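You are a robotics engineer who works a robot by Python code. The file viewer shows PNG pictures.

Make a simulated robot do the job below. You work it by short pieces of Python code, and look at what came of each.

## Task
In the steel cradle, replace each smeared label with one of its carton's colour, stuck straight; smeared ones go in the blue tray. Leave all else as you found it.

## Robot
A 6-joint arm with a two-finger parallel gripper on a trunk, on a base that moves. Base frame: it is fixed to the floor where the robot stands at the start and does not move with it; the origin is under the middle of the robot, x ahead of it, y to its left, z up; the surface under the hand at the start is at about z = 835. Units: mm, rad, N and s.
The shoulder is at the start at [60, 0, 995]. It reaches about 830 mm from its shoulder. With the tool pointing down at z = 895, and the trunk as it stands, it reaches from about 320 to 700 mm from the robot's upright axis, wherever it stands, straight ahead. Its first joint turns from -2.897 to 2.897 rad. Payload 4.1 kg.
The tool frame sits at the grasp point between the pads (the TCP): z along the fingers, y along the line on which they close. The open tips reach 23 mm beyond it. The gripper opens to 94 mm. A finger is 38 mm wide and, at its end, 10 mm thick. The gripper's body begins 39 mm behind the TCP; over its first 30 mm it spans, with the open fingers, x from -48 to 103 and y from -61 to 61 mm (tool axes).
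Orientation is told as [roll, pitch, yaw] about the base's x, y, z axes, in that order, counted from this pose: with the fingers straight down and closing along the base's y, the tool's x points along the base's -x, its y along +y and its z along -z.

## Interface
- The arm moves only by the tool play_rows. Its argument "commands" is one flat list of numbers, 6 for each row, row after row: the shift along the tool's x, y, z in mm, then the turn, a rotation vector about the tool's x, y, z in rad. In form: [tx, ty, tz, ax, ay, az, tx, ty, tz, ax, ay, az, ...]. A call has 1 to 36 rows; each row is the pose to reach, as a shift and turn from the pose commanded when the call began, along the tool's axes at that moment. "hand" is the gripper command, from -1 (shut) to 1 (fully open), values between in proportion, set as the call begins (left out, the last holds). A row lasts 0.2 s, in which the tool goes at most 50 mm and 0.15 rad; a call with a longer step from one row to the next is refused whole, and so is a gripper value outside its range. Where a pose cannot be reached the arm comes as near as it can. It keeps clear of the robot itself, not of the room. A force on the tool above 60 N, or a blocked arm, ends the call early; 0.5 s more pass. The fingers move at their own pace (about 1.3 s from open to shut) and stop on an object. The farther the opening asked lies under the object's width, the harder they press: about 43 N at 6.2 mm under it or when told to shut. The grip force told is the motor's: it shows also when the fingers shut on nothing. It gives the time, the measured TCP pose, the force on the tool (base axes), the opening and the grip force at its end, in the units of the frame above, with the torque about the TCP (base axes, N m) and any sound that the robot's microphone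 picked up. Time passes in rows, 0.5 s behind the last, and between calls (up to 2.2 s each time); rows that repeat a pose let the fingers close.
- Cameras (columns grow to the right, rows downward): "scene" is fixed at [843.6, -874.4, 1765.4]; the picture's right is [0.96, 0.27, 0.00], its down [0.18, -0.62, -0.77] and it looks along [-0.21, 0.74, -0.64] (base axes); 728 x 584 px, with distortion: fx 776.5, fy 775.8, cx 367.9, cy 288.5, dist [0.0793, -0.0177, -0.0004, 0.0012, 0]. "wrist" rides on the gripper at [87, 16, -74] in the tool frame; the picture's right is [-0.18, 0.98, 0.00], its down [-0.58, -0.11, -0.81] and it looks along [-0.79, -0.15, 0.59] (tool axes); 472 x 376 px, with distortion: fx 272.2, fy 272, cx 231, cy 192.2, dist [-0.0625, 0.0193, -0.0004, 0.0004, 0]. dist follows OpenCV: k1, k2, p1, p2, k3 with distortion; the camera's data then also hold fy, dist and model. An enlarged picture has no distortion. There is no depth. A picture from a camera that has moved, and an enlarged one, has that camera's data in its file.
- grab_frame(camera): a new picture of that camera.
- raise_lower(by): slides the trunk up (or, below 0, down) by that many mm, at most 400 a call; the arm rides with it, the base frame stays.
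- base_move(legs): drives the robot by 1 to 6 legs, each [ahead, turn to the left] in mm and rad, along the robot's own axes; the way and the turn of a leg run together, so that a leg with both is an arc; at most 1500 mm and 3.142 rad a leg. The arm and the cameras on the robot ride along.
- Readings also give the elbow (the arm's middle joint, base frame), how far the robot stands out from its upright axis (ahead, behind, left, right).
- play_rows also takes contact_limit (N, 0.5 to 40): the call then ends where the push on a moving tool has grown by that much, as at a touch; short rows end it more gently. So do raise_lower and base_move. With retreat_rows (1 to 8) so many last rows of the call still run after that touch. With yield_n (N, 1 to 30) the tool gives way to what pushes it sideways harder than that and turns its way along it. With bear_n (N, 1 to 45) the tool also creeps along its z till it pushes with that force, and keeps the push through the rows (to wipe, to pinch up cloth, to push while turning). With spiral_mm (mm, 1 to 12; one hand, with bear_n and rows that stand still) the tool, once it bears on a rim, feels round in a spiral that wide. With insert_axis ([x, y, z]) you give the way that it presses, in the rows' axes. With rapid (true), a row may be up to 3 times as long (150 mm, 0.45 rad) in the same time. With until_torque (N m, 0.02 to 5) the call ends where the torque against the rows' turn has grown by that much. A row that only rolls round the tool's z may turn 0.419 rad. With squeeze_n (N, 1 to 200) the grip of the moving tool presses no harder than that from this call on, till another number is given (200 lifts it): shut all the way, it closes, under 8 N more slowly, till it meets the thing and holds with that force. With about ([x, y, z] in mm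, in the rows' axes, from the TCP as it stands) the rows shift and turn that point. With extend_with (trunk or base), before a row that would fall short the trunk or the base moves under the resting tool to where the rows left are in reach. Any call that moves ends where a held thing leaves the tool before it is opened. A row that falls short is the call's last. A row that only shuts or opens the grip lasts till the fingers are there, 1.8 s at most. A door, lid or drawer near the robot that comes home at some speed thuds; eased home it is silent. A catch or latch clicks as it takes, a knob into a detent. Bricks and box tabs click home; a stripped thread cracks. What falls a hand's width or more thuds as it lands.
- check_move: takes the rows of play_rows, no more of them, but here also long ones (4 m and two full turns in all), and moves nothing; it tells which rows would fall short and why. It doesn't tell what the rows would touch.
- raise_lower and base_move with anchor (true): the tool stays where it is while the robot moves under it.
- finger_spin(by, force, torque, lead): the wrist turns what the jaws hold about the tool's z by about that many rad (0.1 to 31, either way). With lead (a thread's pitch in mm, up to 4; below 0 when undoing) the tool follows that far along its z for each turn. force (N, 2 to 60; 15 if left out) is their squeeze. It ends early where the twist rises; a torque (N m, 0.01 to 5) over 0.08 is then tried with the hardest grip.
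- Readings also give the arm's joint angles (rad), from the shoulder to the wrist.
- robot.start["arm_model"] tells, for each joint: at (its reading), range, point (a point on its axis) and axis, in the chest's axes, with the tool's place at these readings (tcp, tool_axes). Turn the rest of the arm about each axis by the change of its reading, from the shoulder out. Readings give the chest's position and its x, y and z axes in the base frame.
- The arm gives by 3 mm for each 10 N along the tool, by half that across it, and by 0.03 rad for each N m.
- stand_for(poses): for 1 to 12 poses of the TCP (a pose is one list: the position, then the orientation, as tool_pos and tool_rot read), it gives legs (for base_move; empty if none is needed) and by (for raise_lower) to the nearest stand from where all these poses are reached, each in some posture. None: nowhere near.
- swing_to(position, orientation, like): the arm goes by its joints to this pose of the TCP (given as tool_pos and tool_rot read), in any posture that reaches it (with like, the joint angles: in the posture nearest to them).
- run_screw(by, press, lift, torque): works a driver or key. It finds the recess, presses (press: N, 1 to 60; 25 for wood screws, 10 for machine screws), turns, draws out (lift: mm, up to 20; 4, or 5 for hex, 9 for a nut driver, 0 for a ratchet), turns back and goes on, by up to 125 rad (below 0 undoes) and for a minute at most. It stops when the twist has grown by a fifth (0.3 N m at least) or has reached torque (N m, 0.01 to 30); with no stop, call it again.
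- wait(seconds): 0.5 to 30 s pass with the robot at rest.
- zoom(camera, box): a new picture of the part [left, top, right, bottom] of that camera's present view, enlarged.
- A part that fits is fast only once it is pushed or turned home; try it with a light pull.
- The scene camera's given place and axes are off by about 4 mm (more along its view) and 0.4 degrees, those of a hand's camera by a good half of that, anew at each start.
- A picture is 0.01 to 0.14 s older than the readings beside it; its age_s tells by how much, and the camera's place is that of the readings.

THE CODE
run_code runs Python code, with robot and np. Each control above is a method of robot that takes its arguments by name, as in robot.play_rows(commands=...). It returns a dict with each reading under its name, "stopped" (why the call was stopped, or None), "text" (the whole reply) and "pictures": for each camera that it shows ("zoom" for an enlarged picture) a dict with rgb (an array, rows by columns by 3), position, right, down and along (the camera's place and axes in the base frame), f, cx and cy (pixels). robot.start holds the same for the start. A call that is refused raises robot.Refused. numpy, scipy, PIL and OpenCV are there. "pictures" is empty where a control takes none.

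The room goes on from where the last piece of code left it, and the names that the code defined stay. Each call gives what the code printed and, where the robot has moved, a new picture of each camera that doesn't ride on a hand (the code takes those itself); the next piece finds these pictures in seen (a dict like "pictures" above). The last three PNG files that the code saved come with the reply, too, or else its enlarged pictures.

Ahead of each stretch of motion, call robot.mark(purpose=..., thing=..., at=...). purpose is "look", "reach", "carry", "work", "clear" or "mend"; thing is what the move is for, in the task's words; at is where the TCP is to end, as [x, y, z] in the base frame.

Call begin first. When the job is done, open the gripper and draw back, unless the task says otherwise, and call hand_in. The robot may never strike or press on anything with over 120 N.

Request:
begin()

```text
The code runs in /workdir/runs/start0.
time: 0.0
tool_pos: [415.7, -108.5, 1113.2]
tool_rot: [0.001, 0.001, 0.0]
wrist_force: [-0.2, 0.3, -0.3]
torque: [0.01, 0.01, -0.02]
opening: 93.8
finger_force: 0.0
joint angles: [0.291, -0.007, 0.0, 1.738, 0.0, 1.41, -0.291]
elbow: [91.5, -11.7, 1307.9]
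trunk travel left (down, up): [-425.0, 165.0]
robot x, y, heading: [-0.3, 1.6, -0.003]
stands out: [464.0, 255.0, 276.0, 268.0]
chest position: [-0.7, -0.2, 994.9]
chest axes: [[1.0, 0.0, 0.0], [0.0, 1.0, 0.0], [0.0, 0.0, 1.0]]
at 0 s; pictures: scene
```

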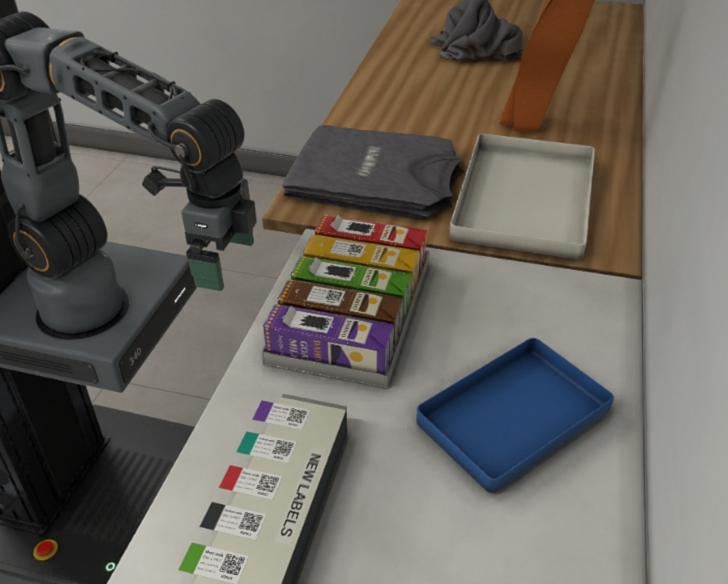

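```python
from PIL import Image
import cv2, json
def save(p,name):
    Image.fromarray(p['rgb']).save(name)
def info(p):
    return {k:(np.round(v,4).tolist() if isinstance(v,(np.ndarray,list)) else v) for k,v in p.items() if k!='rgb'}
print({k:v for k,v in robot.start.items() if k not in('pictures','text')})
print(info(robot.start['pictures']['scene']))
z1=robot.zoom(camera='scene',box=[250,200,450,400]); save(z1['pictures']['zoom'],'z1.png'); print(info(z1['pictures']['zoom']), z1['pictures']['zoom']['rgb'].shape)
z2=robot.zoom(camera='scene',box=[160,384,360,584]); save(z2['pictures']['zoom'],'z2.png')
w=robot.grab_frame(camera='wrist'); save(w['pictures']['wrist'],'w0.png'); print(info(w['pictures']['wrist']))
```

```text
{'stopped': None, 'time': 0.0, 'tool_pos': [415.7, -108.5, 1113.2], 'tool_rot': [0.001, 0.001, 0.0], 'wrist_force': [-0.2, 0.3, -0.3], 'torque': [0.01, 0.01, -0.02], 'opening': 93.8, 'finger_force': 0.0, 'joint angles': [0.291, -0.007, 0.0, 1.738, 0.0, 1.41, -0.291], 'elbow': [91.5, -11.7, 1307.9], 'trunk travel left (down, up)': [-425.0, 165.0], 'robot x, y, heading': [-0.3, 1.6, -0.003], 'stands out': [464.0, 255.0, 276.0, 268.0], 'chest position': [-0.7, -0.2, 994.9], 'chest axes': [[1.0, 0.0, 0.0], [0.0, 1.0, 0.0], [0.0, 0.0, 1.0]], 'arm_model': {'at': [0.29199, -0.00768, 0.0, 1.73817, -0.00052, 1.41058, -0.2913], 'range': [[-2.86234, 2.86234], [-1.46608, 2.05949], [0.0, 0.0], [0.03491, 2.56563], [-2.86234, 2.86234], [-2.00713, 2.00713], [-3.00197, 3.00197]], 'point': [[60.0, 0.0, -160.8], [60.0, 0.0, 0.1], [59.3, 0.2, 93.7], [92.4, -9.8, 312.5], [199.8, -42.1, 331.1], [416.4, -107.2, 294.7], [416.4, -107.2, 224.7]], 'axis': [[0.0, 0.0, -1.0], [0.2879, 0.9576, 0.0], [0.0, 0.0, 0.0], [0.2879, 0.9576, 0.0], [0.9455, -0.2843, -0.159], [0.2879, 0.9577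, -0.0005], [0.0003, -0.0006, -1.0]], 'slides': [False, False, False, False, False, False, False], 'tcp': [416.5, -107.3, 117.7], 'tool_axes': [[-1.0, 0.0007, -0.0003], [0.0007, 1.0, -0.0006], [0.0003, -0.0006, -1.0]]}}
{'position': [843.6, -874.4, 1765.4], 'right': [0.9616, 0.2745, 0.0], 'down': [0.1767, -0.6189, -0.7653], 'along': [-0.2101, 0.7359, -0.6436], 'f': 776.5, 'cx': 367.9, 'cy': 288.5, 'fy': 775.8, 'dist': [0.0793, -0.0177, -0.0004, 0.0012, 0.0], 'model': 'radial', 'age_s': 0.032}
{'position': [843.6, -874.4, 1765.4], 'right': [0.9616, 0.2745, 0.0], 'down': [0.1767, -0.6189, -0.7653], 'along': [-0.2101, 0.7359, -0.6436], 'f': 2257.0, 'cx': 415.9, 'cy': 257.1, 'age_s': 0.032} (581, 728, 3)
{'position': [330.0, -90.4, 1186.7], 'right': [0.1865, 0.9825, -0.0019], 'down': [0.5805, -0.1087, 0.807], 'along': [0.7926, -0.1516, -0.5906], 'f': 272.2, 'cx': 231.0, 'cy': 192.2, 'fy': 272.0, 'dist': [-0.0625, 0.0193, -0.0004, 0.0004, 0.0], 'model': 'radial', 'age_s': 0.045}
at 0 s; pictures: z1.png, z2.png, w0.png
```

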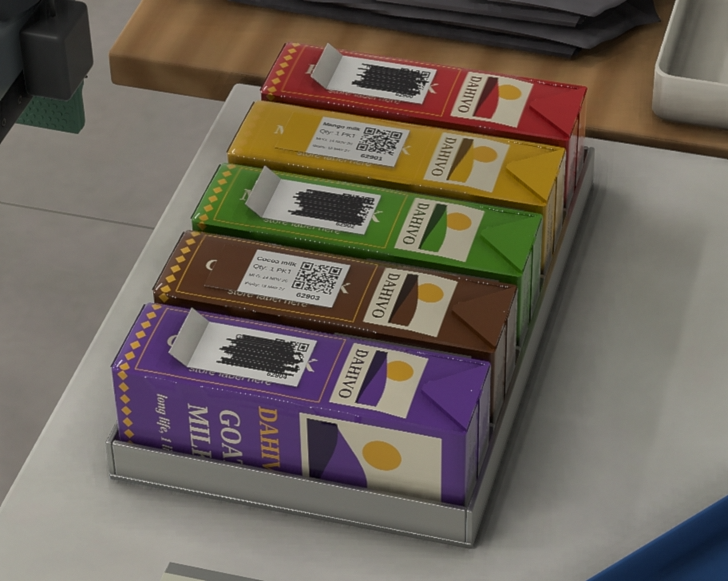

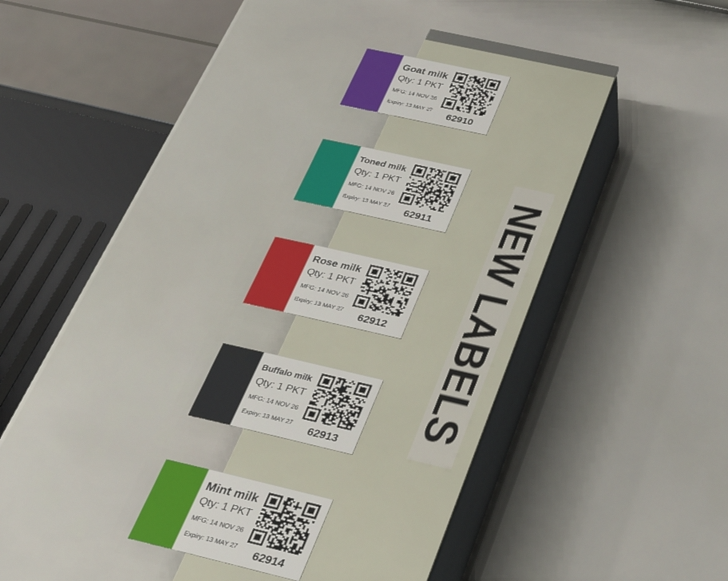

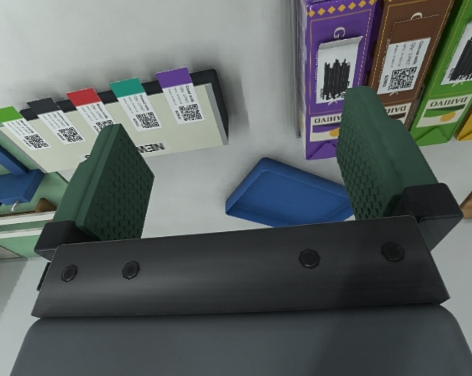

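```python
P={}
def zoom(cam,box,name):
    r=robot.zoom(camera=cam,box=box); p=r['pictures']['zoom']; save(p,name+'.png'); P[name]=p; return p
zoom('scene',[255,270,376,367],'za')
zoom('scene',[295,200,416,297],'zb')
zoom('wrist',[280,0,472,153],'zc')
print(info(P['zc']),P['zc']['rgb'].shape)
```

```text
{'position': [330.0, -90.4, 1186.7], 'right': [0.1865, 0.9825, -0.0019], 'down': [0.5805, -0.1087, 0.807], 'along': [0.7926, -0.1516, -0.5906], 'f': 629.9, 'cx': -113.7, 'cy': 467.3, 'age_s': 0.045} (376, 472, 3)
at 0 s; pictures: za.png, zb.png, zc.png
```

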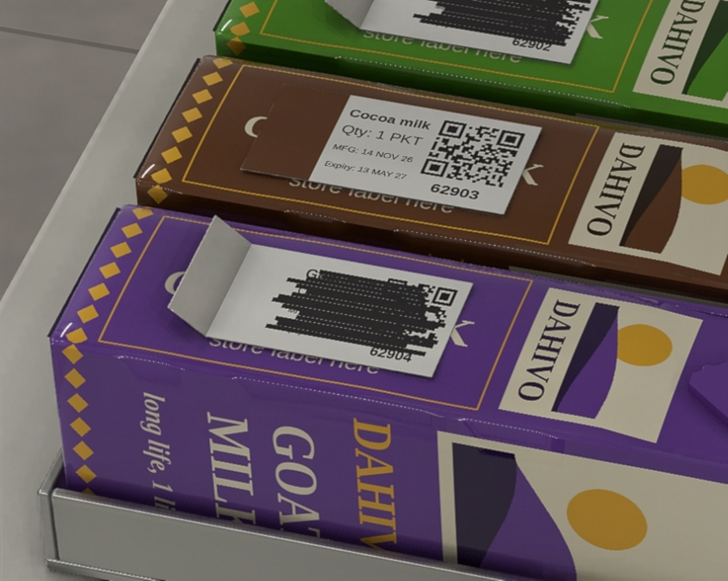

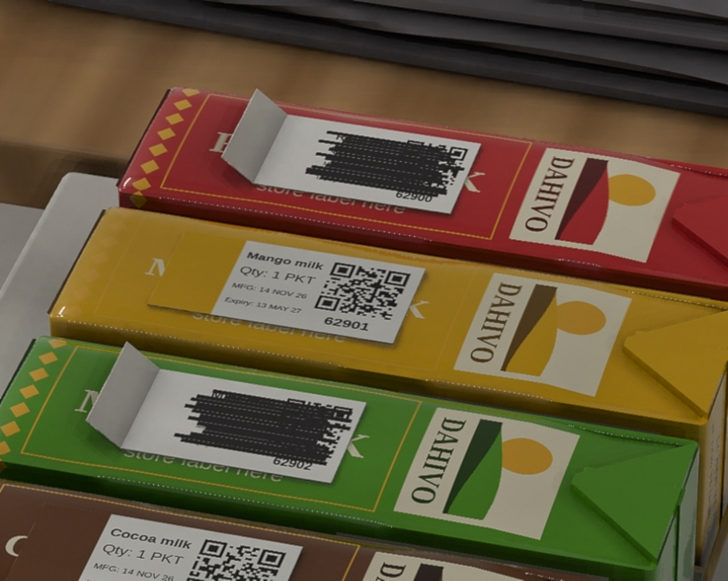

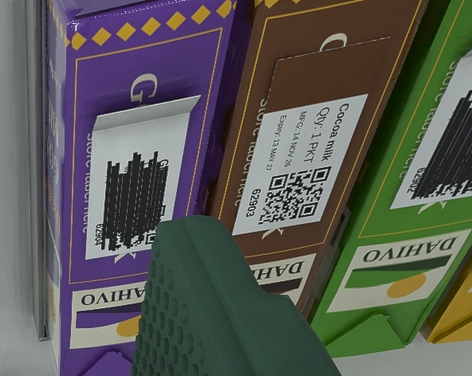

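```python
def ray(p,uv):
    u,v=uv
    fx=p['f']; fy=p.get('fy',fx)
    if 'dist' in p and p['dist'] is not None:
        K=np.array([[fx,0,p['cx']],[0,fy,p['cy']],[0,0,1.]])
        x,y=cv2.undistortPoints(np.array([[[u,v]]],float),K,np.array(p['dist'],float)).ravel()
    else: x,y=(u-p['cx'])/fx,(v-p['cy'])/fy
    d=x*np.array(p['right'])+y*np.array(p['down'])+np.array(p['along'])
    return np.array(p['position'],float),d/np.linalg.norm(d)
def tri(*obs):
    A=np.zeros((3,3));b=np.zeros(3);rs=[]
    for p,uv in obs:
        o,d=ray(p,uv);M=np.eye(3)-np.outer(d,d);A+=M;b+=M@o;rs.append((o,M))
    X=np.linalg.solve(A,b)
    return X,[float(np.linalg.norm(M@(X-o))) for o,M in rs]
def onz(p,uv,z):
    o,d=ray(p,uv);return o+d*(z-o[2])/d[2]
def proj(p,X):
    X=np.array(X,float)-np.array(p['position'])
    c=np.array([X@np.array(p['right']),X@np.array(p['down']),X@np.array(p['along'])])
    x,y=c[0]/c[2],c[1]/c[2]
    if 'dist' in p and p['dist'] is not None:
        k1,k2,p1,p2,k3=p['dist'];r2=x*x+y*y;f=1+k1*r2+k2*r2*r2+k3*r2**3
        x,y=x*f+2*p1*x*y+p2*(r2+2*x*x),y*f+p1*(r2+2*y*y)+2*p2*x*y
    return np.array([p['f']*x+p['cx'],p.get('fy',p['f'])*y+p['cy']])
np.set_printoptions(precision=1,suppress=True)
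for n,a,b in [('far-y',(433,377),(85,259)),('fold-y',(208,337),(93,131)),('fold+y',(251,245),(189,113)),('tab-y',(168,306),(97,114)),('tab+y',(216,215),(200,95)),
  ('brown far-y',(503,214),(232,235)),('brown far+y',(542,127),(319,224)),('brown wh-y',(308,180),(264,113)),('brown wh+y',(348,95),(367,93)),('brown c-y',(240,170),(275,58)),('brown c+y',(280,84),(389,37))]:
    print(n,*tri((P['za'],a),(P['zc'],b)))
zoom('wrist',[120,50,240,146],'zd')
zoom('wrist',[0,70,130,174],'ze')
zoom('scene',[230,385,351,482],'zf')
```

```text
far-y [535.3 -30.  919.4] [0.09690215074052137, 0.09690215074054777]
fold-y [472.4 -30.6 918.6] [0.31720730834438815, 0.3172073083443589]
fold+y [471.4   6.5 919.8] [0.617222922125857, 0.6172229221259323]
tab-y [461.6 -31.2 927.3] [0.04974879284921536, 0.04974879284924063]
tab+y [461.4   6.9 927.6] [0.22897761617109208, 0.2289776161711429]
brown far-y [533.7  37.3 920.1] [0.5490439540889221, 0.5490439540890422]
brown far+y [533.6  74.4 921.6] [0.9124322762708101, 0.9124322762707101]
brown wh-y [477.2  36.4 919.7] [0.5208109557497212, 0.5208109557498743]
brown wh+y [476.2  73.6 920.4] [0.6149594491596974, 0.61495944915982]
brown c-y [457.2  35.5 918.9] [0.11429514912708384, 0.11429514912700535]
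brown c+y [456.2  73.  920.7] [0.9130508720156929, 0.9130508720157702]
at 0 s; pictures: zd.png, ze.png, zf.png
```

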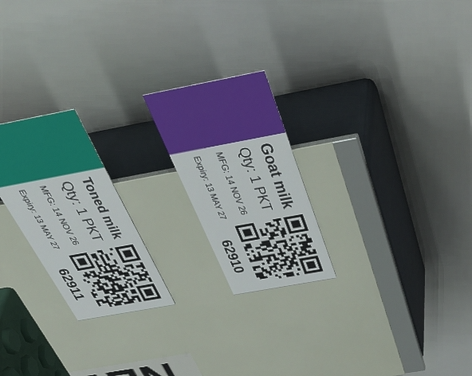

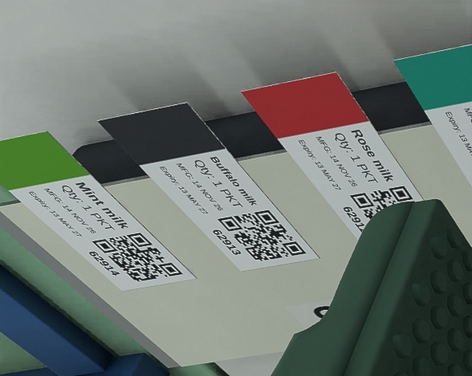

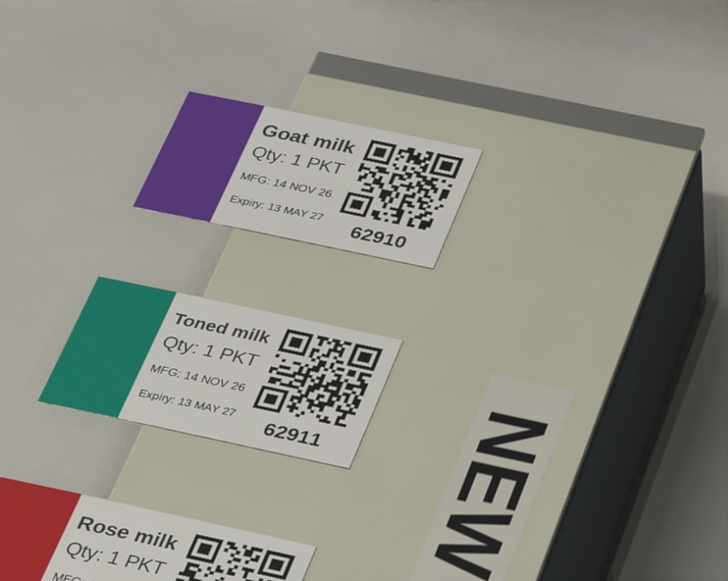

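```python
for n,a,b in [('tip+y',(189,91),(265,70)),('tip-y',(133,207),(143,94)),('col+y',(265,106),(284,133)),('col-y',(211,222),(170,154)),('far+y',(483,150),(336,277)),('far-y',(434,269),(233,293)),
 ('teal tip+y',(99,277),(75,109)),('teal far+y',(403,339),(175,304)),('teal far-y',(350,469),(78,319)),('disp corner',(320,51),(358,134)),('disp corner in',(308,73),(332,143))]:
    print(n,*tri((P['zf'],a),(P['zd'],b)))
P['z2']=z2['pictures']['zoom'];P['z1']=z1['pictures']['zoom'];P['w0']=w['pictures']['wrist'];P['s0']=robot.start['pictures']['scene']
for n,a,b in [('red tip+y',(275,237),(335,71)),('red tip-y',(244,303),(241,91)),('blk tip+y',(223,344),(187,102)),('blk tip-y',(188,415),(97,120)),('blk far+y',(383,379),(319,258)),('blk far-y',(354,453),(241,271)),
 ('grn tip+y',(166,460),(47,131)),('grn far+y',(333,499),(196,278)),('grn far-y',(302,581),(121,290))]:
    print(n,*tri((P['z2'],a),(P['ze'],b)))
print('tray',tri((P['s0'],(417,409)),(P['w0'],(264,157))), tri((P['s0'],(492,478)),(P['w0'],(225,207))))
zoom('scene',[400,320,630,504],'zg')
zoom('scene',[170,487,291,584],'zh')
zoom('scene',[0,60,330,324],'zi')
```

```text
tip+y [ 478.  -169.7  894.3] [0.15129957087729642, 0.15129957087734758]
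tip-y [ 478.7 -207.9  894. ] [0.05824275587247237, 0.058242755872419366]
col+y [ 498.1 -169.9  895.2] [0.04077111372946831, 0.04077111372936322]
col-y [ 498.7 -207.5  894.5] [0.07019308503350902, 0.07019308503344002]
far+y [ 554.4 -168.6  895.2] [0.018103707116363724, 0.01810370711637882]
far-y [ 555.1 -206.7  894.7] [0.26073828157898815, 0.2607382815790374]
teal tip+y [ 479.3 -230.2  894.1] [0.01098780755709913, 0.010987807557096472]
teal far+y [ 555.4 -228.8  895.3] [0.14561150541158882, 0.14561150541154638]
teal far-y [ 556.2 -266.9  894.5] [0.2839203211443295, 0.28392032114425536]
disp corner [ 503.9 -147.8  893.3] [0.21327548068866697, 0.21327548068879407]
disp corner in [ 504.3 -156.4  894.7] [0.04857948331413198, 0.04857948331416382]
red tip+y [ 480.1 -290.8  894. ] [0.3268270524338802, 0.3268270524339643]
red tip-y [ 481.2 -328.6  893.8] [0.48871733148309104, 0.48871733148315244]
blk tip+y [ 481.4 -351.1  893.7] [0.22685734208158712, 0.22685734208149305]
blk tip-y [ 481.9 -388.8  893.9] [0.43917522467891756, 0.43917522467888004]
blk far+y [ 557.4 -349.4  895.1] [0.3664085406449215, 0.36640854064481004]
blk far-y [ 558.5 -387.2  894.9] [0.8432893208984426, 0.843289320898246]
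grn tip+y [ 482.5 -411.3  893.7] [0.21352218675459025, 0.2135221867546936]
grn far+y [ 558.5 -409.7  894.7] [0.5596829550576801, 0.5596829550576049]
grn far-y [ 559.8 -447.8  894.3] [1.3426933974094037, 1.3426933974092514]
tray (array([694.2, -94.3, 851.4]), [7.109211004682759, 7.109211004682824]) (array([ 825. , -194.2,  861.3]), [5.363626088756228, 5.363626088756541])
at 0 s; pictures: zg.png, zh.png, zi.png
```

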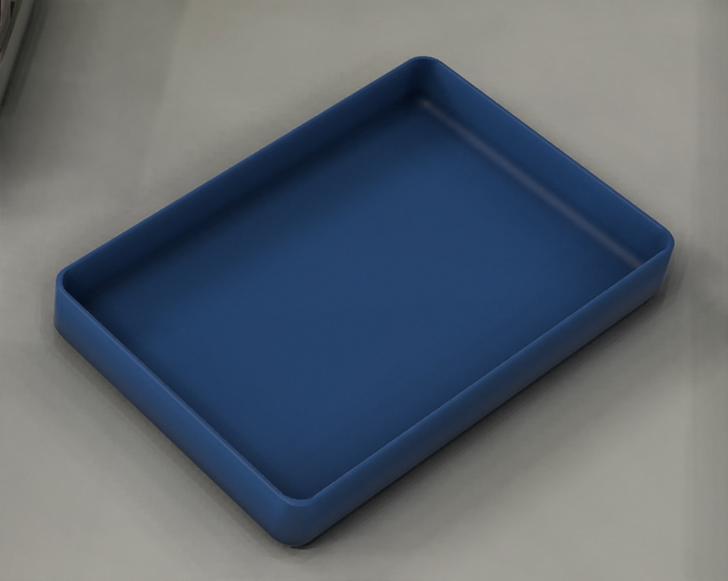

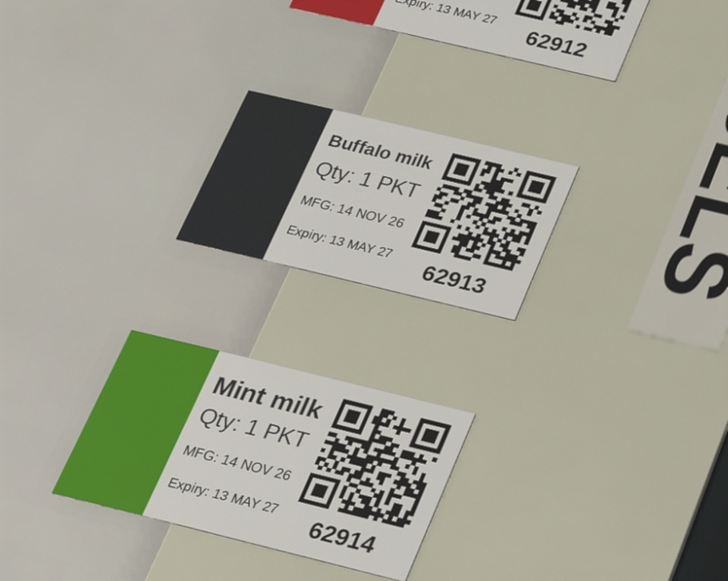

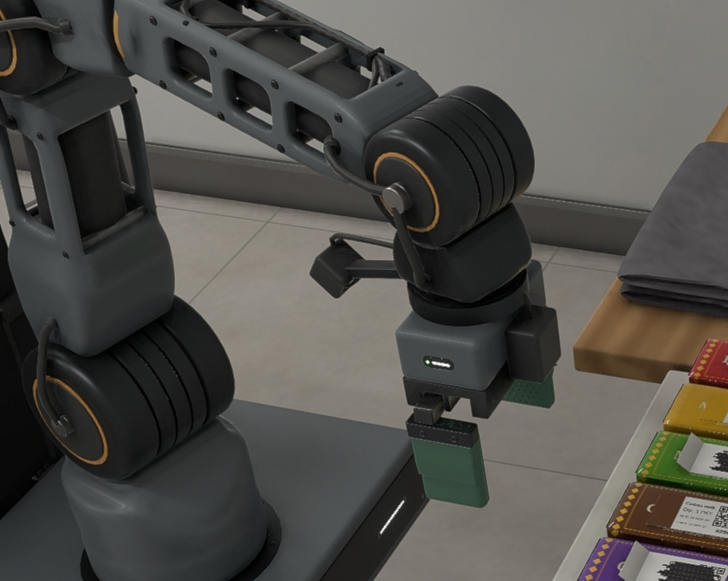

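```python
zt=919.7
print('purple frame',[onz(P['za'],uv,zt) for uv in [(163,216),(99,342),(478,409),(533,280)]])
print('purple ends',[onz(P['za'],uv,zt) for uv in [(123,207),(52,338)]])
print('brown frame',[onz(P['za'],uv,zt) for uv in [(239,65),(182,185),(550,243),(600,126)]])
print('green lab',[onz(P['zb'],uv,zt) for uv in [(160,371),(123,448),(332,483),(367,402)]])
print('green frame',[onz(P['zb'],uv,zt) for uv in [(74,347),(21,453),(376,513),(421,401)]])
print('red lab',[onz(P['zb'],uv,zt) for uv in [(287,114),(254,183),(451,213),(481,143)]])
print('red frame',[onz(P['zb'],uv,zt) for uv in [(208,95),(161,188),(492,239),(530,142)]])
print('yellow lab',[onz(P['zb'],uv,zt) for uv in [(185,232),(149,305),(393,343),(425,268)]])
print('tray rim',[onz(P['zg'],uv,862) for uv in [(55,277),(297,508),(676,240),(425,54)]])
print('table edge',[onz(P['s0'],uv,835) for uv in [(305,230),(108,583),(640,280),(646,583)]])
from scipy.spatial.transform import Rotation as Rot
from scipy.optimize import least_squares
AM=robot.start['arm_model']
def fk(q,chest=np.array([-0.7,-0.2,994.9])):
    R=np.eye(3);t=np.zeros(3);pts=[]
    for i in range(7):
        a=np.array(AM['axis'][i],float);p=np.array(AM['point'][i],float)
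        pts.append(R@p+t+chest)
        if np.linalg.norm(a)<0.5: continue
        Ri=Rot.from_rotvec(a/np.linalg.norm(a)*(q[i]-AM['at'][i])).as_matrix()
        t=R@(p-Ri@p)+t;R=R@Ri
    return R@np.array(AM['tcp'])+t+chest, R@np.array(AM['tool_axes']).T, pts
lo=np.array([r[0] for r in AM['range']]);hi=np.array([r[1] for r in AM['range']])
idx=[0,1,3,4,5,6]
def ik(p,R,q0,chest):
    def f(x):
        q=np.zeros(7);q[idx]=x;pp,RR,_=fk(q,chest)
        return np.r_[(pp-p)/200,Rot.from_matrix(RR@R.T).as_rotvec(),1e-3*(x-np.array(q0)[idx])]
    s=least_squares(f,np.clip(np.array(q0)[idx],lo[idx]+1e-4,hi[idx]-1e-4),bounds=(lo[idx],hi[idx]))
    q=np.zeros(7);q[idx]=s.x;return q,np.linalg.norm(s.fun[:6])
def Rt(theta,yaw=0):
    th=np.radians(theta)
    R=np.array([[0,1,0],[np.sin(th),0,np.cos(th)],[np.cos(th),0,-np.sin(th)]]).T
    return Rot.from_euler('z',yaw).as_matrix()@R
def tcp_from_tip(T,R): return np.array(T,float)-23*R[:,2]
keys=[('oldP',(472,-12,921),90),('oldR',(470,255,921),90),('peelR',(520,255,1000),90),('tray',(765,-85,930),60),('tray',(765,-85,930),45),('newP',(494,-189,894.5),35),('newR',(496,-310,894.5),35),('newG',(498,-430,894.5),35),('layP',(473,-12,930),35),('layPup',(473,-12,975),35),('layG',(473,121,930),35),('layR',(473,255,930),35)]
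np.set_printoptions(precision=2,suppress=True,linewidth=150)
for dx,dz in [(0,0),(0,-150),(0,-250),(-80,-100),(-80,-200)]:
    print('stand',dx,dz); ch=np.array([dx,0,995+dz],float)
    for n,T,th in keys:
        R=Rt(th);q,e=ik(tcp_from_tip(T,R),R,[0,0,0,1.7,0,1.0,1.3],ch);print('  ',n,th,q,round(e,3),fk(q,ch)[2][3])
```

```text
purple frame [array([443.8,  10.5, 919.7]), array([445.5, -41.9, 919.7]), array([550.6, -38.7, 919.7]), array([549.5,  13.4, 919.7])]
purple ends [array([431.9,  11. , 919.7]), array([432.9, -43.9, 919.7])]
brown frame [array([441.5,  77.7, 919.7]), array([444.3,  24.1, 919.7]), array([549.4,  29. , 919.7]), array([548.4,  80.2, 919.7])]
green lab [array([468.8, 140.2, 919.7]), array([470. , 103.1, 919.7]), array([532.6, 104.5, 919.7]), array([531.6, 142.8, 919.7])]
green frame [array([440.6, 144.1, 919.7]), array([442.5,  92.9, 919.7]), array([548.5,  95.1, 919.7]), array([546.6, 147.6, 919.7])]
red lab [array([465.5, 276. , 919.7]), array([466.8, 237.7, 919.7]), array([529.7, 239.4, 919.7]), array([528.7, 277.6, 919.7])]
red frame [array([438.2, 279.2, 919.7]), array([439.9, 227.3, 919.7]), array([545.4, 229.9, 919.7]), array([543.3, 282.4, 919.7])]
yellow lab [array([454.2, 207.6, 919.7]), array([455.4, 169.7, 919.7]), array([531. , 171.9, 919.7]), array([529.8, 210.1, 919.7])]
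tray rim [array([697.1, -92.3, 862. ]), array([ 830.3, -193.4,  862. ]), array([984.1,  14.4, 862. ]), array([850.3, 113.3, 862. ])]
table edge [array([365.2, 332.9, 835. ]), array([ 382.2, -459.3,  835. ]), array([1021.4,  352.4,  835. ]), array([1037. , -271.3,  835. ])]
stand 0 0
   oldP 90 [0.03 0.27 0.   1.92 0.   0.95 1.54] 0.0 [ 176.75   -3.43 1286.81]
   oldR 90 [-0.56  0.47  0.    1.63 -0.    1.05  2.13] 0.0 [ 206.8    91.26 1257.51]
   peelR 90 [-0.51  0.53  0.    1.28 -0.    1.33  2.08] 0.0 [ 226.44   92.22 1245.17]
   tray 60 [0.14 0.95 0.   0.86 0.1  0.82 1.38] 0.0 [ 332.37  -38.28 1147.06]
   tray 45 [0.15 0.81 0.   1.21 0.3  0.36 1.18] 0.0 [ 307.84  -37.4  1184.61]
   newP 35 [ 0.61  0.31  0.    2.31  2.13  0.58 -1.02] 0.0 [ 165.33  -73.67 1281.84]
   newR 35 [ 0.85  0.49  0.    2.    1.7   0.67 -0.74] 0.0 [ 177.56 -133.89 1253.93]
   newG 35 [ 1.    0.72  0.    1.57  1.37  0.78 -0.46] 0.0 [ 185.59 -196.98 1205.25]
   layP 35 [ 0.05 -0.    0.    2.57 -0.11 -0.38  1.64] 0.002 [  95.5    -1.76 1307.31]
   layPup 35 [ 0.05 -0.14  0.    2.53 -0.19 -0.2   1.73] 0.0 [  51.38    0.36 1309.21]
   layG 35 [-0.37  0.    0.    2.35 -1.2   0.23  3.  ] 0.259 [  94.25   13.42 1307.17]
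   layR 35 [-0.71  0.22  0.    2.06 -1.01  0.49  3.  ] 0.301 [ 139.49   67.74 1291.46]
stand 0 -150
   oldP 90 [ 0.03  0.12  0.    1.64 -0.    1.38  1.54] 0.0 [ 134.69   -2.22 1150.32]
   oldR 90 [-0.56  0.36  0.    1.33 -0.    1.45  2.13] 0.0 [ 182.43   76.1  1124.31]
   peelR 90 [-0.51  0.61  0.    0.7  -0.    1.83  2.08] 0.0 [ 243.23  101.53 1079.32]
   tray 60 [0.14 1.06 0.   0.22 0.07 1.32 1.43] 0.039 [346.74 -40.28 967.15]
   tray 45 [0.15 0.71 0.   0.92 0.16 0.73 1.35] 0.0 [ 288.89  -34.54 1057.6 ]
   newP 35 [ 0.61 -0.03  0.    2.17  1.31  0.51 -0.08] 0.0 [  80.84  -14.64 1158.3 ]
   newR 35 [ 0.85  0.21  0.    1.87  1.21  0.72 -0.11] 0.0 [ 126.66  -75.97 1142.63]
   newG 35 [ 1.    0.51  0.    1.44  1.08  0.9  -0.02] 0.0 [ 158.68 -154.8  1100.13]
   layP 35 [ 0.05 -0.35  0.    2.34  0.21  0.19  1.34] 0.0 [ -12.16    3.4  1150.91]
   layPup 35 [ 0.05 -0.39  0.    2.24  0.12  0.33  1.43] 0.0 [ -24.2     3.97 1147.81]
   layG 35 [-0.45 -0.25  0.    2.27 -1.06  0.42  2.86] 0.0 [  21.53  -18.76 1156.4 ]
   layR 35 [-0.78  0.    0.    1.99 -1.04  0.7   3.  ] 0.053 [  85.89   25.55 1157.22]
stand 0 -250
   oldP 90 [ 0.03  0.15  0.    1.32 -0.    1.68  1.54] 0.0 [ 141.23   -2.41 1048.64]
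   oldR 90 [-0.56  0.42  0.    0.94 -0.    1.78  2.13] 0.0 [ 196.91   85.1  1014.83]
   peelR 90 [-0.51  0.66  0.    0.35 -0.    2.01  2.08] 0.182 [251.83 106.3  970.14]
   tray 60 [0.14 0.93 0.   0.22 0.07 1.34 1.44] 0.207 [328.77 -37.74 903.46]
   tray 45 [0.15 0.94 0.   0.22 0.11 1.2  1.42] 0.014 [329.72 -40.67 901.09]
   newP 35 [ 0.61 -0.13  0.    1.96  0.88  0.65  0.42] 0.0 [  55.57    3.03 1059.28]
   newR 35 [0.85 0.13 0.   1.67 0.95 0.86 0.25] 0.0 [ 110.23  -57.27 1049.96]
   newG 35 [1.   0.46 0.   1.22 0.92 1.05 0.26] 0.0 [ 152.   -144.33 1008.62]
   layP 35 [ 0.05 -0.4   0.    2.09  0.08  0.5   1.47] 0.0 [ -29.19    4.21 1046.37]
   layPup 35 [ 0.05 -0.39  0.    1.95  0.07  0.63  1.49] 0.0 [ -26.51    4.08 1047.16]
   layG 35 [-0.45 -0.31  0.    2.02 -0.65  0.63  2.39] 0.0 [   4.61  -26.98 1053.23]
   layR 35 [-0.8  -0.06  0.    1.78 -0.88  0.86  2.77] 0.0 [  72.7    12.92 1058.81]
stand -80 -100
   oldP 90 [ 0.02  0.41  0.    1.41 -0.    1.33  1.55] 0.0 [ 136.58   -3.85 1167.51]
   oldR 90 [-0.48  0.63  0.    1.06 -0.    1.45  2.05] 0.0 [ 169.59   98.63 1125.46]
   peelR 90 [-0.44  0.98  0.    0.22 -0.    1.9   2.01] 0.069 [ 232.43  119.17 1039.38]
   tray 60 [0.12 1.18 0.   0.22 0.07 1.06 1.44] 0.26 [279.71 -36.96 981.98]
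   tray 45 [0.13 1.2  0.   0.22 0.11 0.9  1.41] 0.079 [281.16 -39.58 975.56]
   newP 35 [ 0.49  0.24  0.    1.99  1.56  0.4  -0.29] 0.0 [  77.52  -52.66 1189.14]
   newR 35 [ 0.72  0.44  0.    1.7   1.3   0.6  -0.15] 0.0 [ 105.   -110.05 1161.57]
   newG 35 [0.88 0.72 0.   1.25 1.09 0.79 0.03] 0.0 [ 127.82 -179.48 1106.47]
   layP 35 [ 0.04 -0.01  0.    2.19  1.48  0.03  0.07] 0.0 [  12.33   -1.22 1207.66]
   layPup 35 [ 0.04 -0.08  0.    2.11  0.2   0.15  1.35] 0.0 [  -7.67   -0.5  1209.09]
   layG 35 [-0.35  0.05  0.    2.1  -1.24  0.28  3.  ] 0.036 [  28.76   17.46 1205.03]
   layR 35 [-0.64  0.24  0.    1.83 -1.09  0.55  3.  ] 0.073 [  68.32   66.09 1189.33]
stand -80 -200
   oldP 90 [ 0.02  0.41  0.    1.11 -0.    1.62  1.55] 0.0 [ 137.73   -3.88 1066.85]
   oldR 90 [-0.48  0.73  0.    0.6  -0.    1.81  2.05] 0.0 [ 187.93  108.17 1004.4 ]
   peelR 90 [-0.44  0.84  0.    0.22 -0.    1.91  2.01] 0.272 [211.79 109.42 976.87]
   tray 60 [0.12 1.05 0.   0.22 0.06 1.1  1.45] 0.39 [266.49 -35.3  919.26]
   tray 45 [0.13 1.07 0.   0.22 0.11 0.95 1.43] 0.205 [268.33 -37.67 914.21]
   newP 35 [0.49 0.11 0.   1.84 0.97 0.49 0.36] 0.0 [  43.16  -34.13 1101.02]
   newR 35 [0.72 0.34 0.   1.54 0.99 0.71 0.25] 0.0 [  83.09  -90.78 1077.72]
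   newG 35 [0.88 0.65 0.   1.06 0.91 0.93 0.31] 0.0 [ 118.88 -168.65 1020.95]
   layP 35 [ 0.04 -0.13  0.    2.    0.1   0.31  1.46] 0.0 [ -23.16    0.06 1109.31]
   layPup 35 [ 0.04 -0.14  0.    1.88  0.07  0.45  1.49] 0.0 [ -28.81    0.26 1109.21]
   layG 35 [-0.35 -0.06  0.    1.93 -0.72  0.44  2.45] 0.0 [  -3.      6.19 1108.81]
   layR 35 [-0.66  0.15  0.    1.69 -0.92  0.68  2.78] 0.0 [  44.82   50.16 1098.45]
at 0 s; pictures: none, as the robot has not moved
```

```python
zoom('scene',[165,205,286,302],'zj')
zoom('wrist',[30,110,210,253],'zk')
zoom('wrist',[310,75,472,230],'zl')
def pose(r):
    rr=r['tool_rot'];R=Rot.from_euler('xyz',rr).as_matrix()@np.diag([-1,1,-1.])
    return np.array(r['tool_pos'],float),R
p0,R0=pose(robot.start)
for s in(-1,1):
  for x in(-19,19):
    for y in (46.9,56.9):
        X=p0+R0@np.array([x,s*y,23]);print(x,s*y,proj(P['zj'],X),proj(P['zk' if s<0 else 'zl'],X))
```

```text
-19 -46.9 [346.11 498.07] [322.65 169.71]
-19 -56.9 [327.71 525.75] [280.11 175.07]
19 -46.9 [191.75 468.4 ] [231.07  31.69]
19 -56.9 [172.42 495.65] [179.11  40.12]
-19 46.9 [506.87 256.23] [101.29 190.25]
-19 56.9 [522.85 232.2 ] [150.19 184.08]
19 46.9 [360.83 230.08] [122.82  31.1 ]
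19 56.9 [377.64 206.38] [186.24  20.82]
at 0 s; pictures: zj.png, zk.png, zl.png
```

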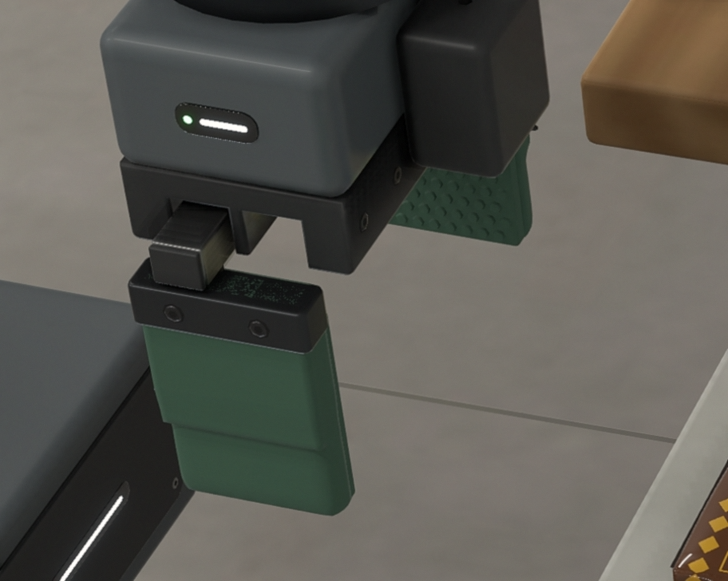

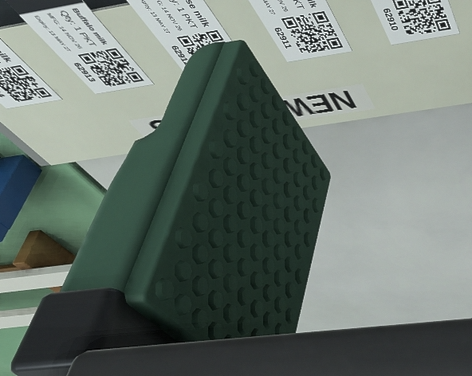

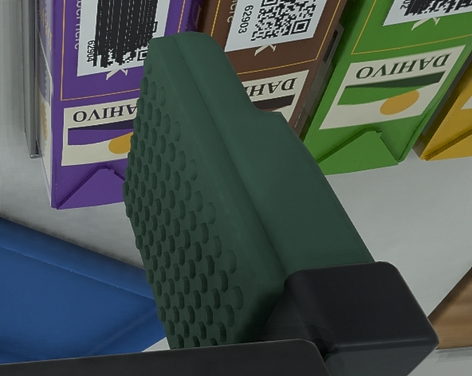

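```python
from scipy.spatial.transform import Slerp
last=robot.start
def rows_for(poses,base=None):
    p0,R0=base if base is not None else pose(last)
    out=[]
    for p,R in poses:
        out+=list(R0.T@(np.array(p)-p0))+list(Rot.from_matrix(R0.T@R).as_rotvec())
    return [float(x) for x in out]
def hand_for(w): return float(np.clip(2*w/94-1,-1,1))
def tip(r=None):
    p,R=pose(r or last);return p+23*R[:,2]
def tilt(r=None):
    p,R=pose(r or last);return np.degrees(np.arcsin(-R[2,2])),np.arctan2(-R[0,0],R[1,0])
def rep(r):
    print('t',r['time'],'tip',tip(r),'tilt/yaw %.1f %.3f'%tilt(r),'F',r['wrist_force'],'open',r['opening'],'grip',r['finger_force'],'stop',r['stopped'],'q',r['joint angles'],'chest',r['chest position'][2], {k:v for k,v in r.items() if 'sound' in k or 'mean' in k})
def path(wps,step=35,rstep=0.125,ease=True,nmin=2):
    """wps: list of (tip,R); smooth path of TCP poses from the present pose"""
    p0,R0=pose(last);T=[p0+23*R0[:,2]]+[np.array(w[0],float) for w in wps];Rs=Rot.from_matrix([R0]+[w[1] for w in wps])
    d=[max(np.linalg.norm(T[i+1]-T[i])/step,(Rs[i].inv()*Rs[i+1]).magnitude()/rstep,1e-3) for i in range(len(wps))]
    s=np.r_[0,np.cumsum(d)];n=max(nmin,int(np.ceil(s[-1]+(1.5 if ease else 0))))
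    v=np.ones(n)
    if ease and n>=4: v[0]=0.45;v[-1]=0.3;v[-2]=0.75
    u=np.cumsum(v)/v.sum()*s[-1];u[-1]=s[-1]
    from scipy.interpolate import PchipInterpolator
    f=PchipInterpolator(s,np.array(T));sl=Slerp(s,Rs)
    out=[]
    for x in u:
        R=sl(min(x,s[-1])).as_matrix();out.append((f(x)-23*R[:,2],R))
    return out
def play(poses,**kw):
    global last
    r=robot.play_rows(commands=rows_for(poses),**kw);last=r;rep(r);return r
def tcp(T,R): return [float(x) for x in tcp_from_tip(T,R)]
def wshot(name):
    p=robot.grab_frame(camera='wrist')['pictures']['wrist'];P[name]=p;p['tool']=pose(last);save(p,name+'.png');return p
_zoom=zoom
def zoom(cam,box,name):
    p=_zoom(cam,[float(b) for b in box],name);p['tool']=pose(last);p['cam']=cam;return p
for n in ['zc','zd','ze','zk','zl','w0']: P[n]['tool']=pose(robot.start)
for dz in(-135,-210):
  ch=np.array([0,0,995+dz],float);print(dz)
  for n,T,th in [('oldP',(472,-12,921),75),('oldR',(470,255,921),75),('peelR',(525,255,1000),75),('tray',(790,-60,900),40),('trayhi',(790,-60,975),40),('newP',(494,-189,894.5),35),('newG',(498,-430,894.5),35),('layP',(473,-12,930),35),('layG',(473,121,930),35),('layR',(470,255,930),35),('pressR',(530,255,920),75)]:
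        R=Rt(th,0.025);q,e=ik(tcp_from_tip(T,R),R,[0,0,0,1.7,0,1.0,1.3],ch);print('  ',n,th,q,round(e,3),fk(q,ch)[2][3])
YC=0.025
R75=Rt(75,YC)
ps=path([((463,-12,1090),R75)])
print(robot.check_move(commands=rows_for(ps))['text'])
robot.mark(purpose='reach',thing='smeared label on the purple carton',at=tcp((463,-12,1090),R75))
play(ps,hand=hand_for(18))
wshot('w1')
```

```text
-135
   oldP 75 [ 0.04 -0.03  0.    1.88  0.02  1.03  1.5 ] 0.0 [  86.92   -1.04 1173.17]
   oldR 75 [-0.62  0.22  0.    1.59 -0.16  1.12  2.22] 0.0 [ 144.09   59.49 1156.97]
   peelR 75 [-0.55  0.39  0.    1.12 -0.13  1.41  2.1 ] 0.0 [ 188.84   79.05 1135.58]
   tray 40 [0.11 0.77 0.   1.   0.21 0.51 1.3 ] 0.0 [ 301.52  -26.75 1059.33]
   trayhi 40 [0.11 0.78 0.   0.76 0.15 0.74 1.37] 0.0 [ 303.32  -26.95 1057.1 ]
   newP 35 [ 0.62 -0.    0.    2.18  1.38  0.53 -0.19] 0.0 [  88.59  -20.48 1172.35]
   newG 35 [ 1.01  0.53  0.    1.45  1.1   0.91 -0.07] 0.0 [ 161.49 -160.7  1110.33]
   layP 35 [ 0.06 -0.33  0.    2.38  0.5   0.15  1.03] 0.0 [  -5.96    4.18 1167.3 ]
   layG 35 [-0.44 -0.24  0.    2.3  -1.14  0.37  2.93] 0.0 [  25.03  -16.48 1171.94]
   layR 35 [-0.77  0.    0.    2.02 -1.05  0.65  3.  ] 0.071 [  86.14   25.39 1172.21]
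   pressR 75 [-0.55  0.39  0.    1.36 -0.14  1.17  2.13] 0.0 [ 189.32   78.4  1135.55]
-210
   oldP 75 [ 0.04 -0.05  0.    1.68  0.02  1.25  1.51] 0.0 [  82.11   -0.87 1098.55]
   oldR 75 [-0.62  0.21  0.    1.37 -0.15  1.34  2.18] 0.0 [ 143.1    58.79 1082.38]
   peelR 75 [-0.55  0.5   0.    0.71 -0.13  1.7   2.06] 0.0 [ 215.39   95.36 1041.03]
   tray 40 [0.11 0.78 0.   0.76 0.15 0.74 1.37] 0.0 [303.32 -26.95 982.1 ]
   trayhi 40 [0.11 0.96 0.   0.22 0.12 1.08 1.43] 0.035 [334.13 -30.27 935.69]
   newP 35 [ 0.62 -0.1   0.    2.05  1.03  0.61  0.22] 0.0 [  64.45   -3.25 1099.28]
   newG 35 [1.01 0.48 0.   1.3  0.98 1.01 0.14] 0.0 [ 154.26 -149.26 1045.05]
   layP 35 [ 0.06 -0.39  0.    2.2   0.19  0.39  1.34] 0.0 [ -26.17    5.48 1087.23]
   layG 35 [-0.44 -0.31  0.    2.13 -0.73  0.52  2.48] 0.0 [   5.79  -25.51 1093.56]
   layR 35 [-0.8  -0.06  0.    1.9  -0.96  0.77  2.88] 0.0 [  72.08   12.23 1098.86]
   pressR 75 [-0.55  0.4   0.    1.12 -0.13  1.4   2.1 ] 0.0 [ 192.49   80.32 1058.47]
every row is in reach
t 3.5 tip [ 464.71  -10.21 1089.47] tilt/yaw 75.1 0.026 F [0.1, -0.4, -1.1] open 18.4 grip 0.0 stop None q [0.031, -0.066, 0.0, 1.822, 0.012, 1.126, 1.51] chest 994.9 {}
at 4 s; pictures: scene, w1.png
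```

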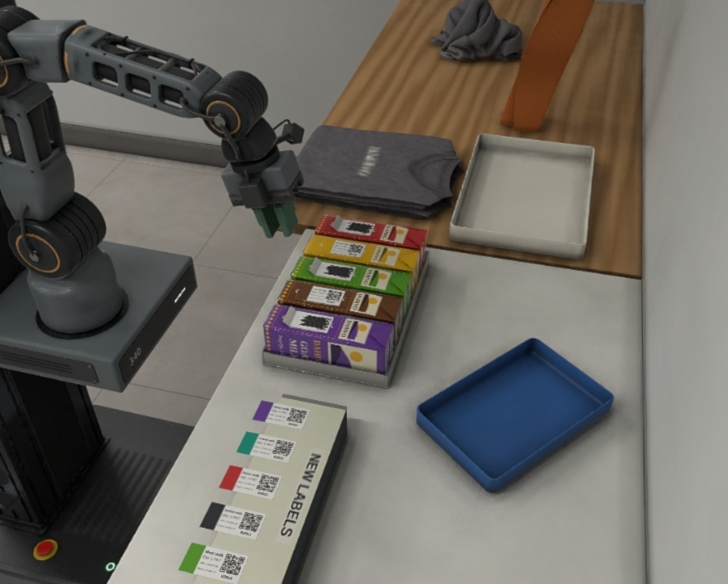

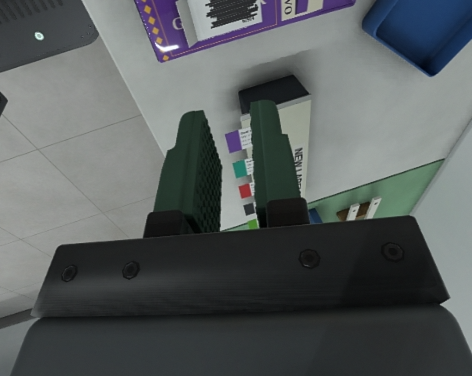

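```python
print(last['text'])
zoom('wrist',[140,0,300,127],'w1a');zoom('wrist',[190,80,330,192],'w1b');zoom('scene',[215,165,336,262],'s1')
pfk,Rfk,_=fk(last['joint angles'],np.array(last['chest position']));print(pfk,last['tool_pos'])
```

```text
time: 3.5
tool_pos: [458.8, -10.3, 1111.7]
tool_rot: [0.26, -0.003, -1.545]
wrist_force: [0.1, -0.4, -1.1]
torque: [-0.02, 0.03, 0.01]
opening: 18.4
finger_force: 0.0
joint angles: [0.031, -0.066, 0.0, 1.822, 0.012, 1.126, 1.51]
elbow: [73.6, -1.5, 1308.0]
joints allow a turn about the tool's z of: [1.396, -4.363]
trunk travel left (down, up): [-425.0, 165.0]
robot x, y, heading: [-0.3, 1.6, -0.003]
stands out: [495.0, 255.0, 276.0, 268.0]
chest position: [-0.8, -0.2, 994.9]
chest axes: [[1.0, 0.0, 0.0001], [0.0, 1.0, 0.0], [-0.0001, 0.0, 1.0]]
[ 457.77  -10.75 1111.34] [458.8, -10.3, 1111.7]
at 4 s; pictures: w1a.png, w1b.png, s1.png
```

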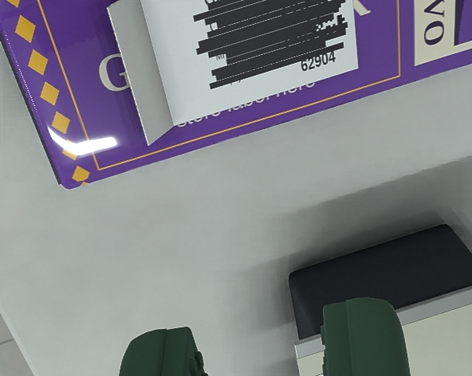

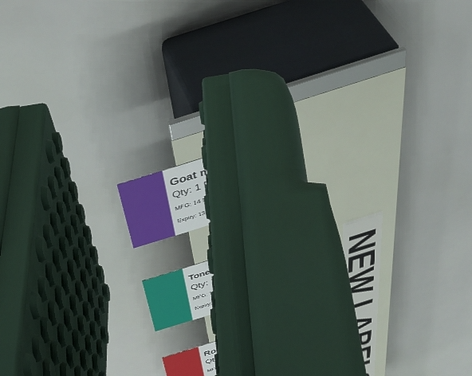

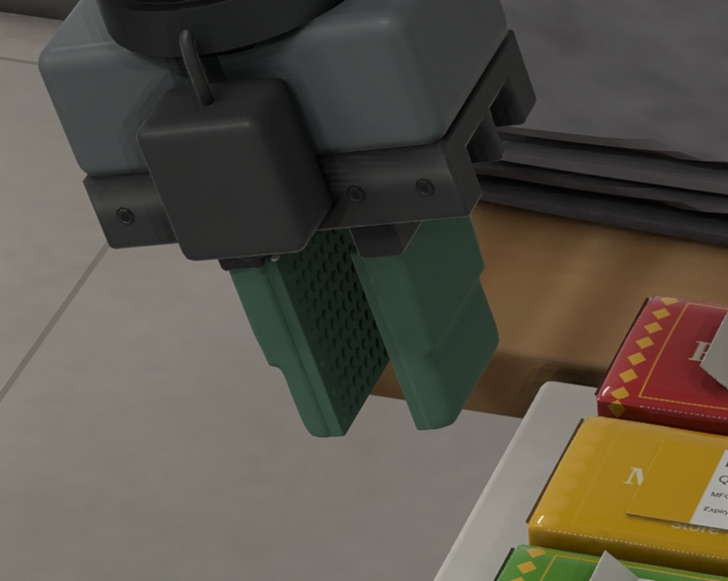

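```python
robot.mark(purpose='reach',thing='smeared label on the purple carton',at=tcp((464,-11,955),R75))
last=robot.raise_lower(by=-135);rep(last)
wshot('w2');zoom('wrist',[150,0,370,175],'w2a');zoom('scene',[245,255,366,352],'s2')
pfk,Rfk,_=fk(last['joint angles'],np.array(last['chest position']));print(pfk,last['tool_pos'])
```

```text
t 5.7 tip [463.11  -9.91 953.87] tilt/yaw 75.1 0.027 F [0.0, 0.8, 0.3] open 18.4 grip 0.0 stop None q [0.033, -0.068, 0.0, 1.831, 0.014, 1.121, 1.506] chest 862.2 {}
[456.6  -10.39 976.22] [457.2, -10.0, 976.1]
at 6 s; pictures: scene, w2.png, w2a.png, s2.png
```

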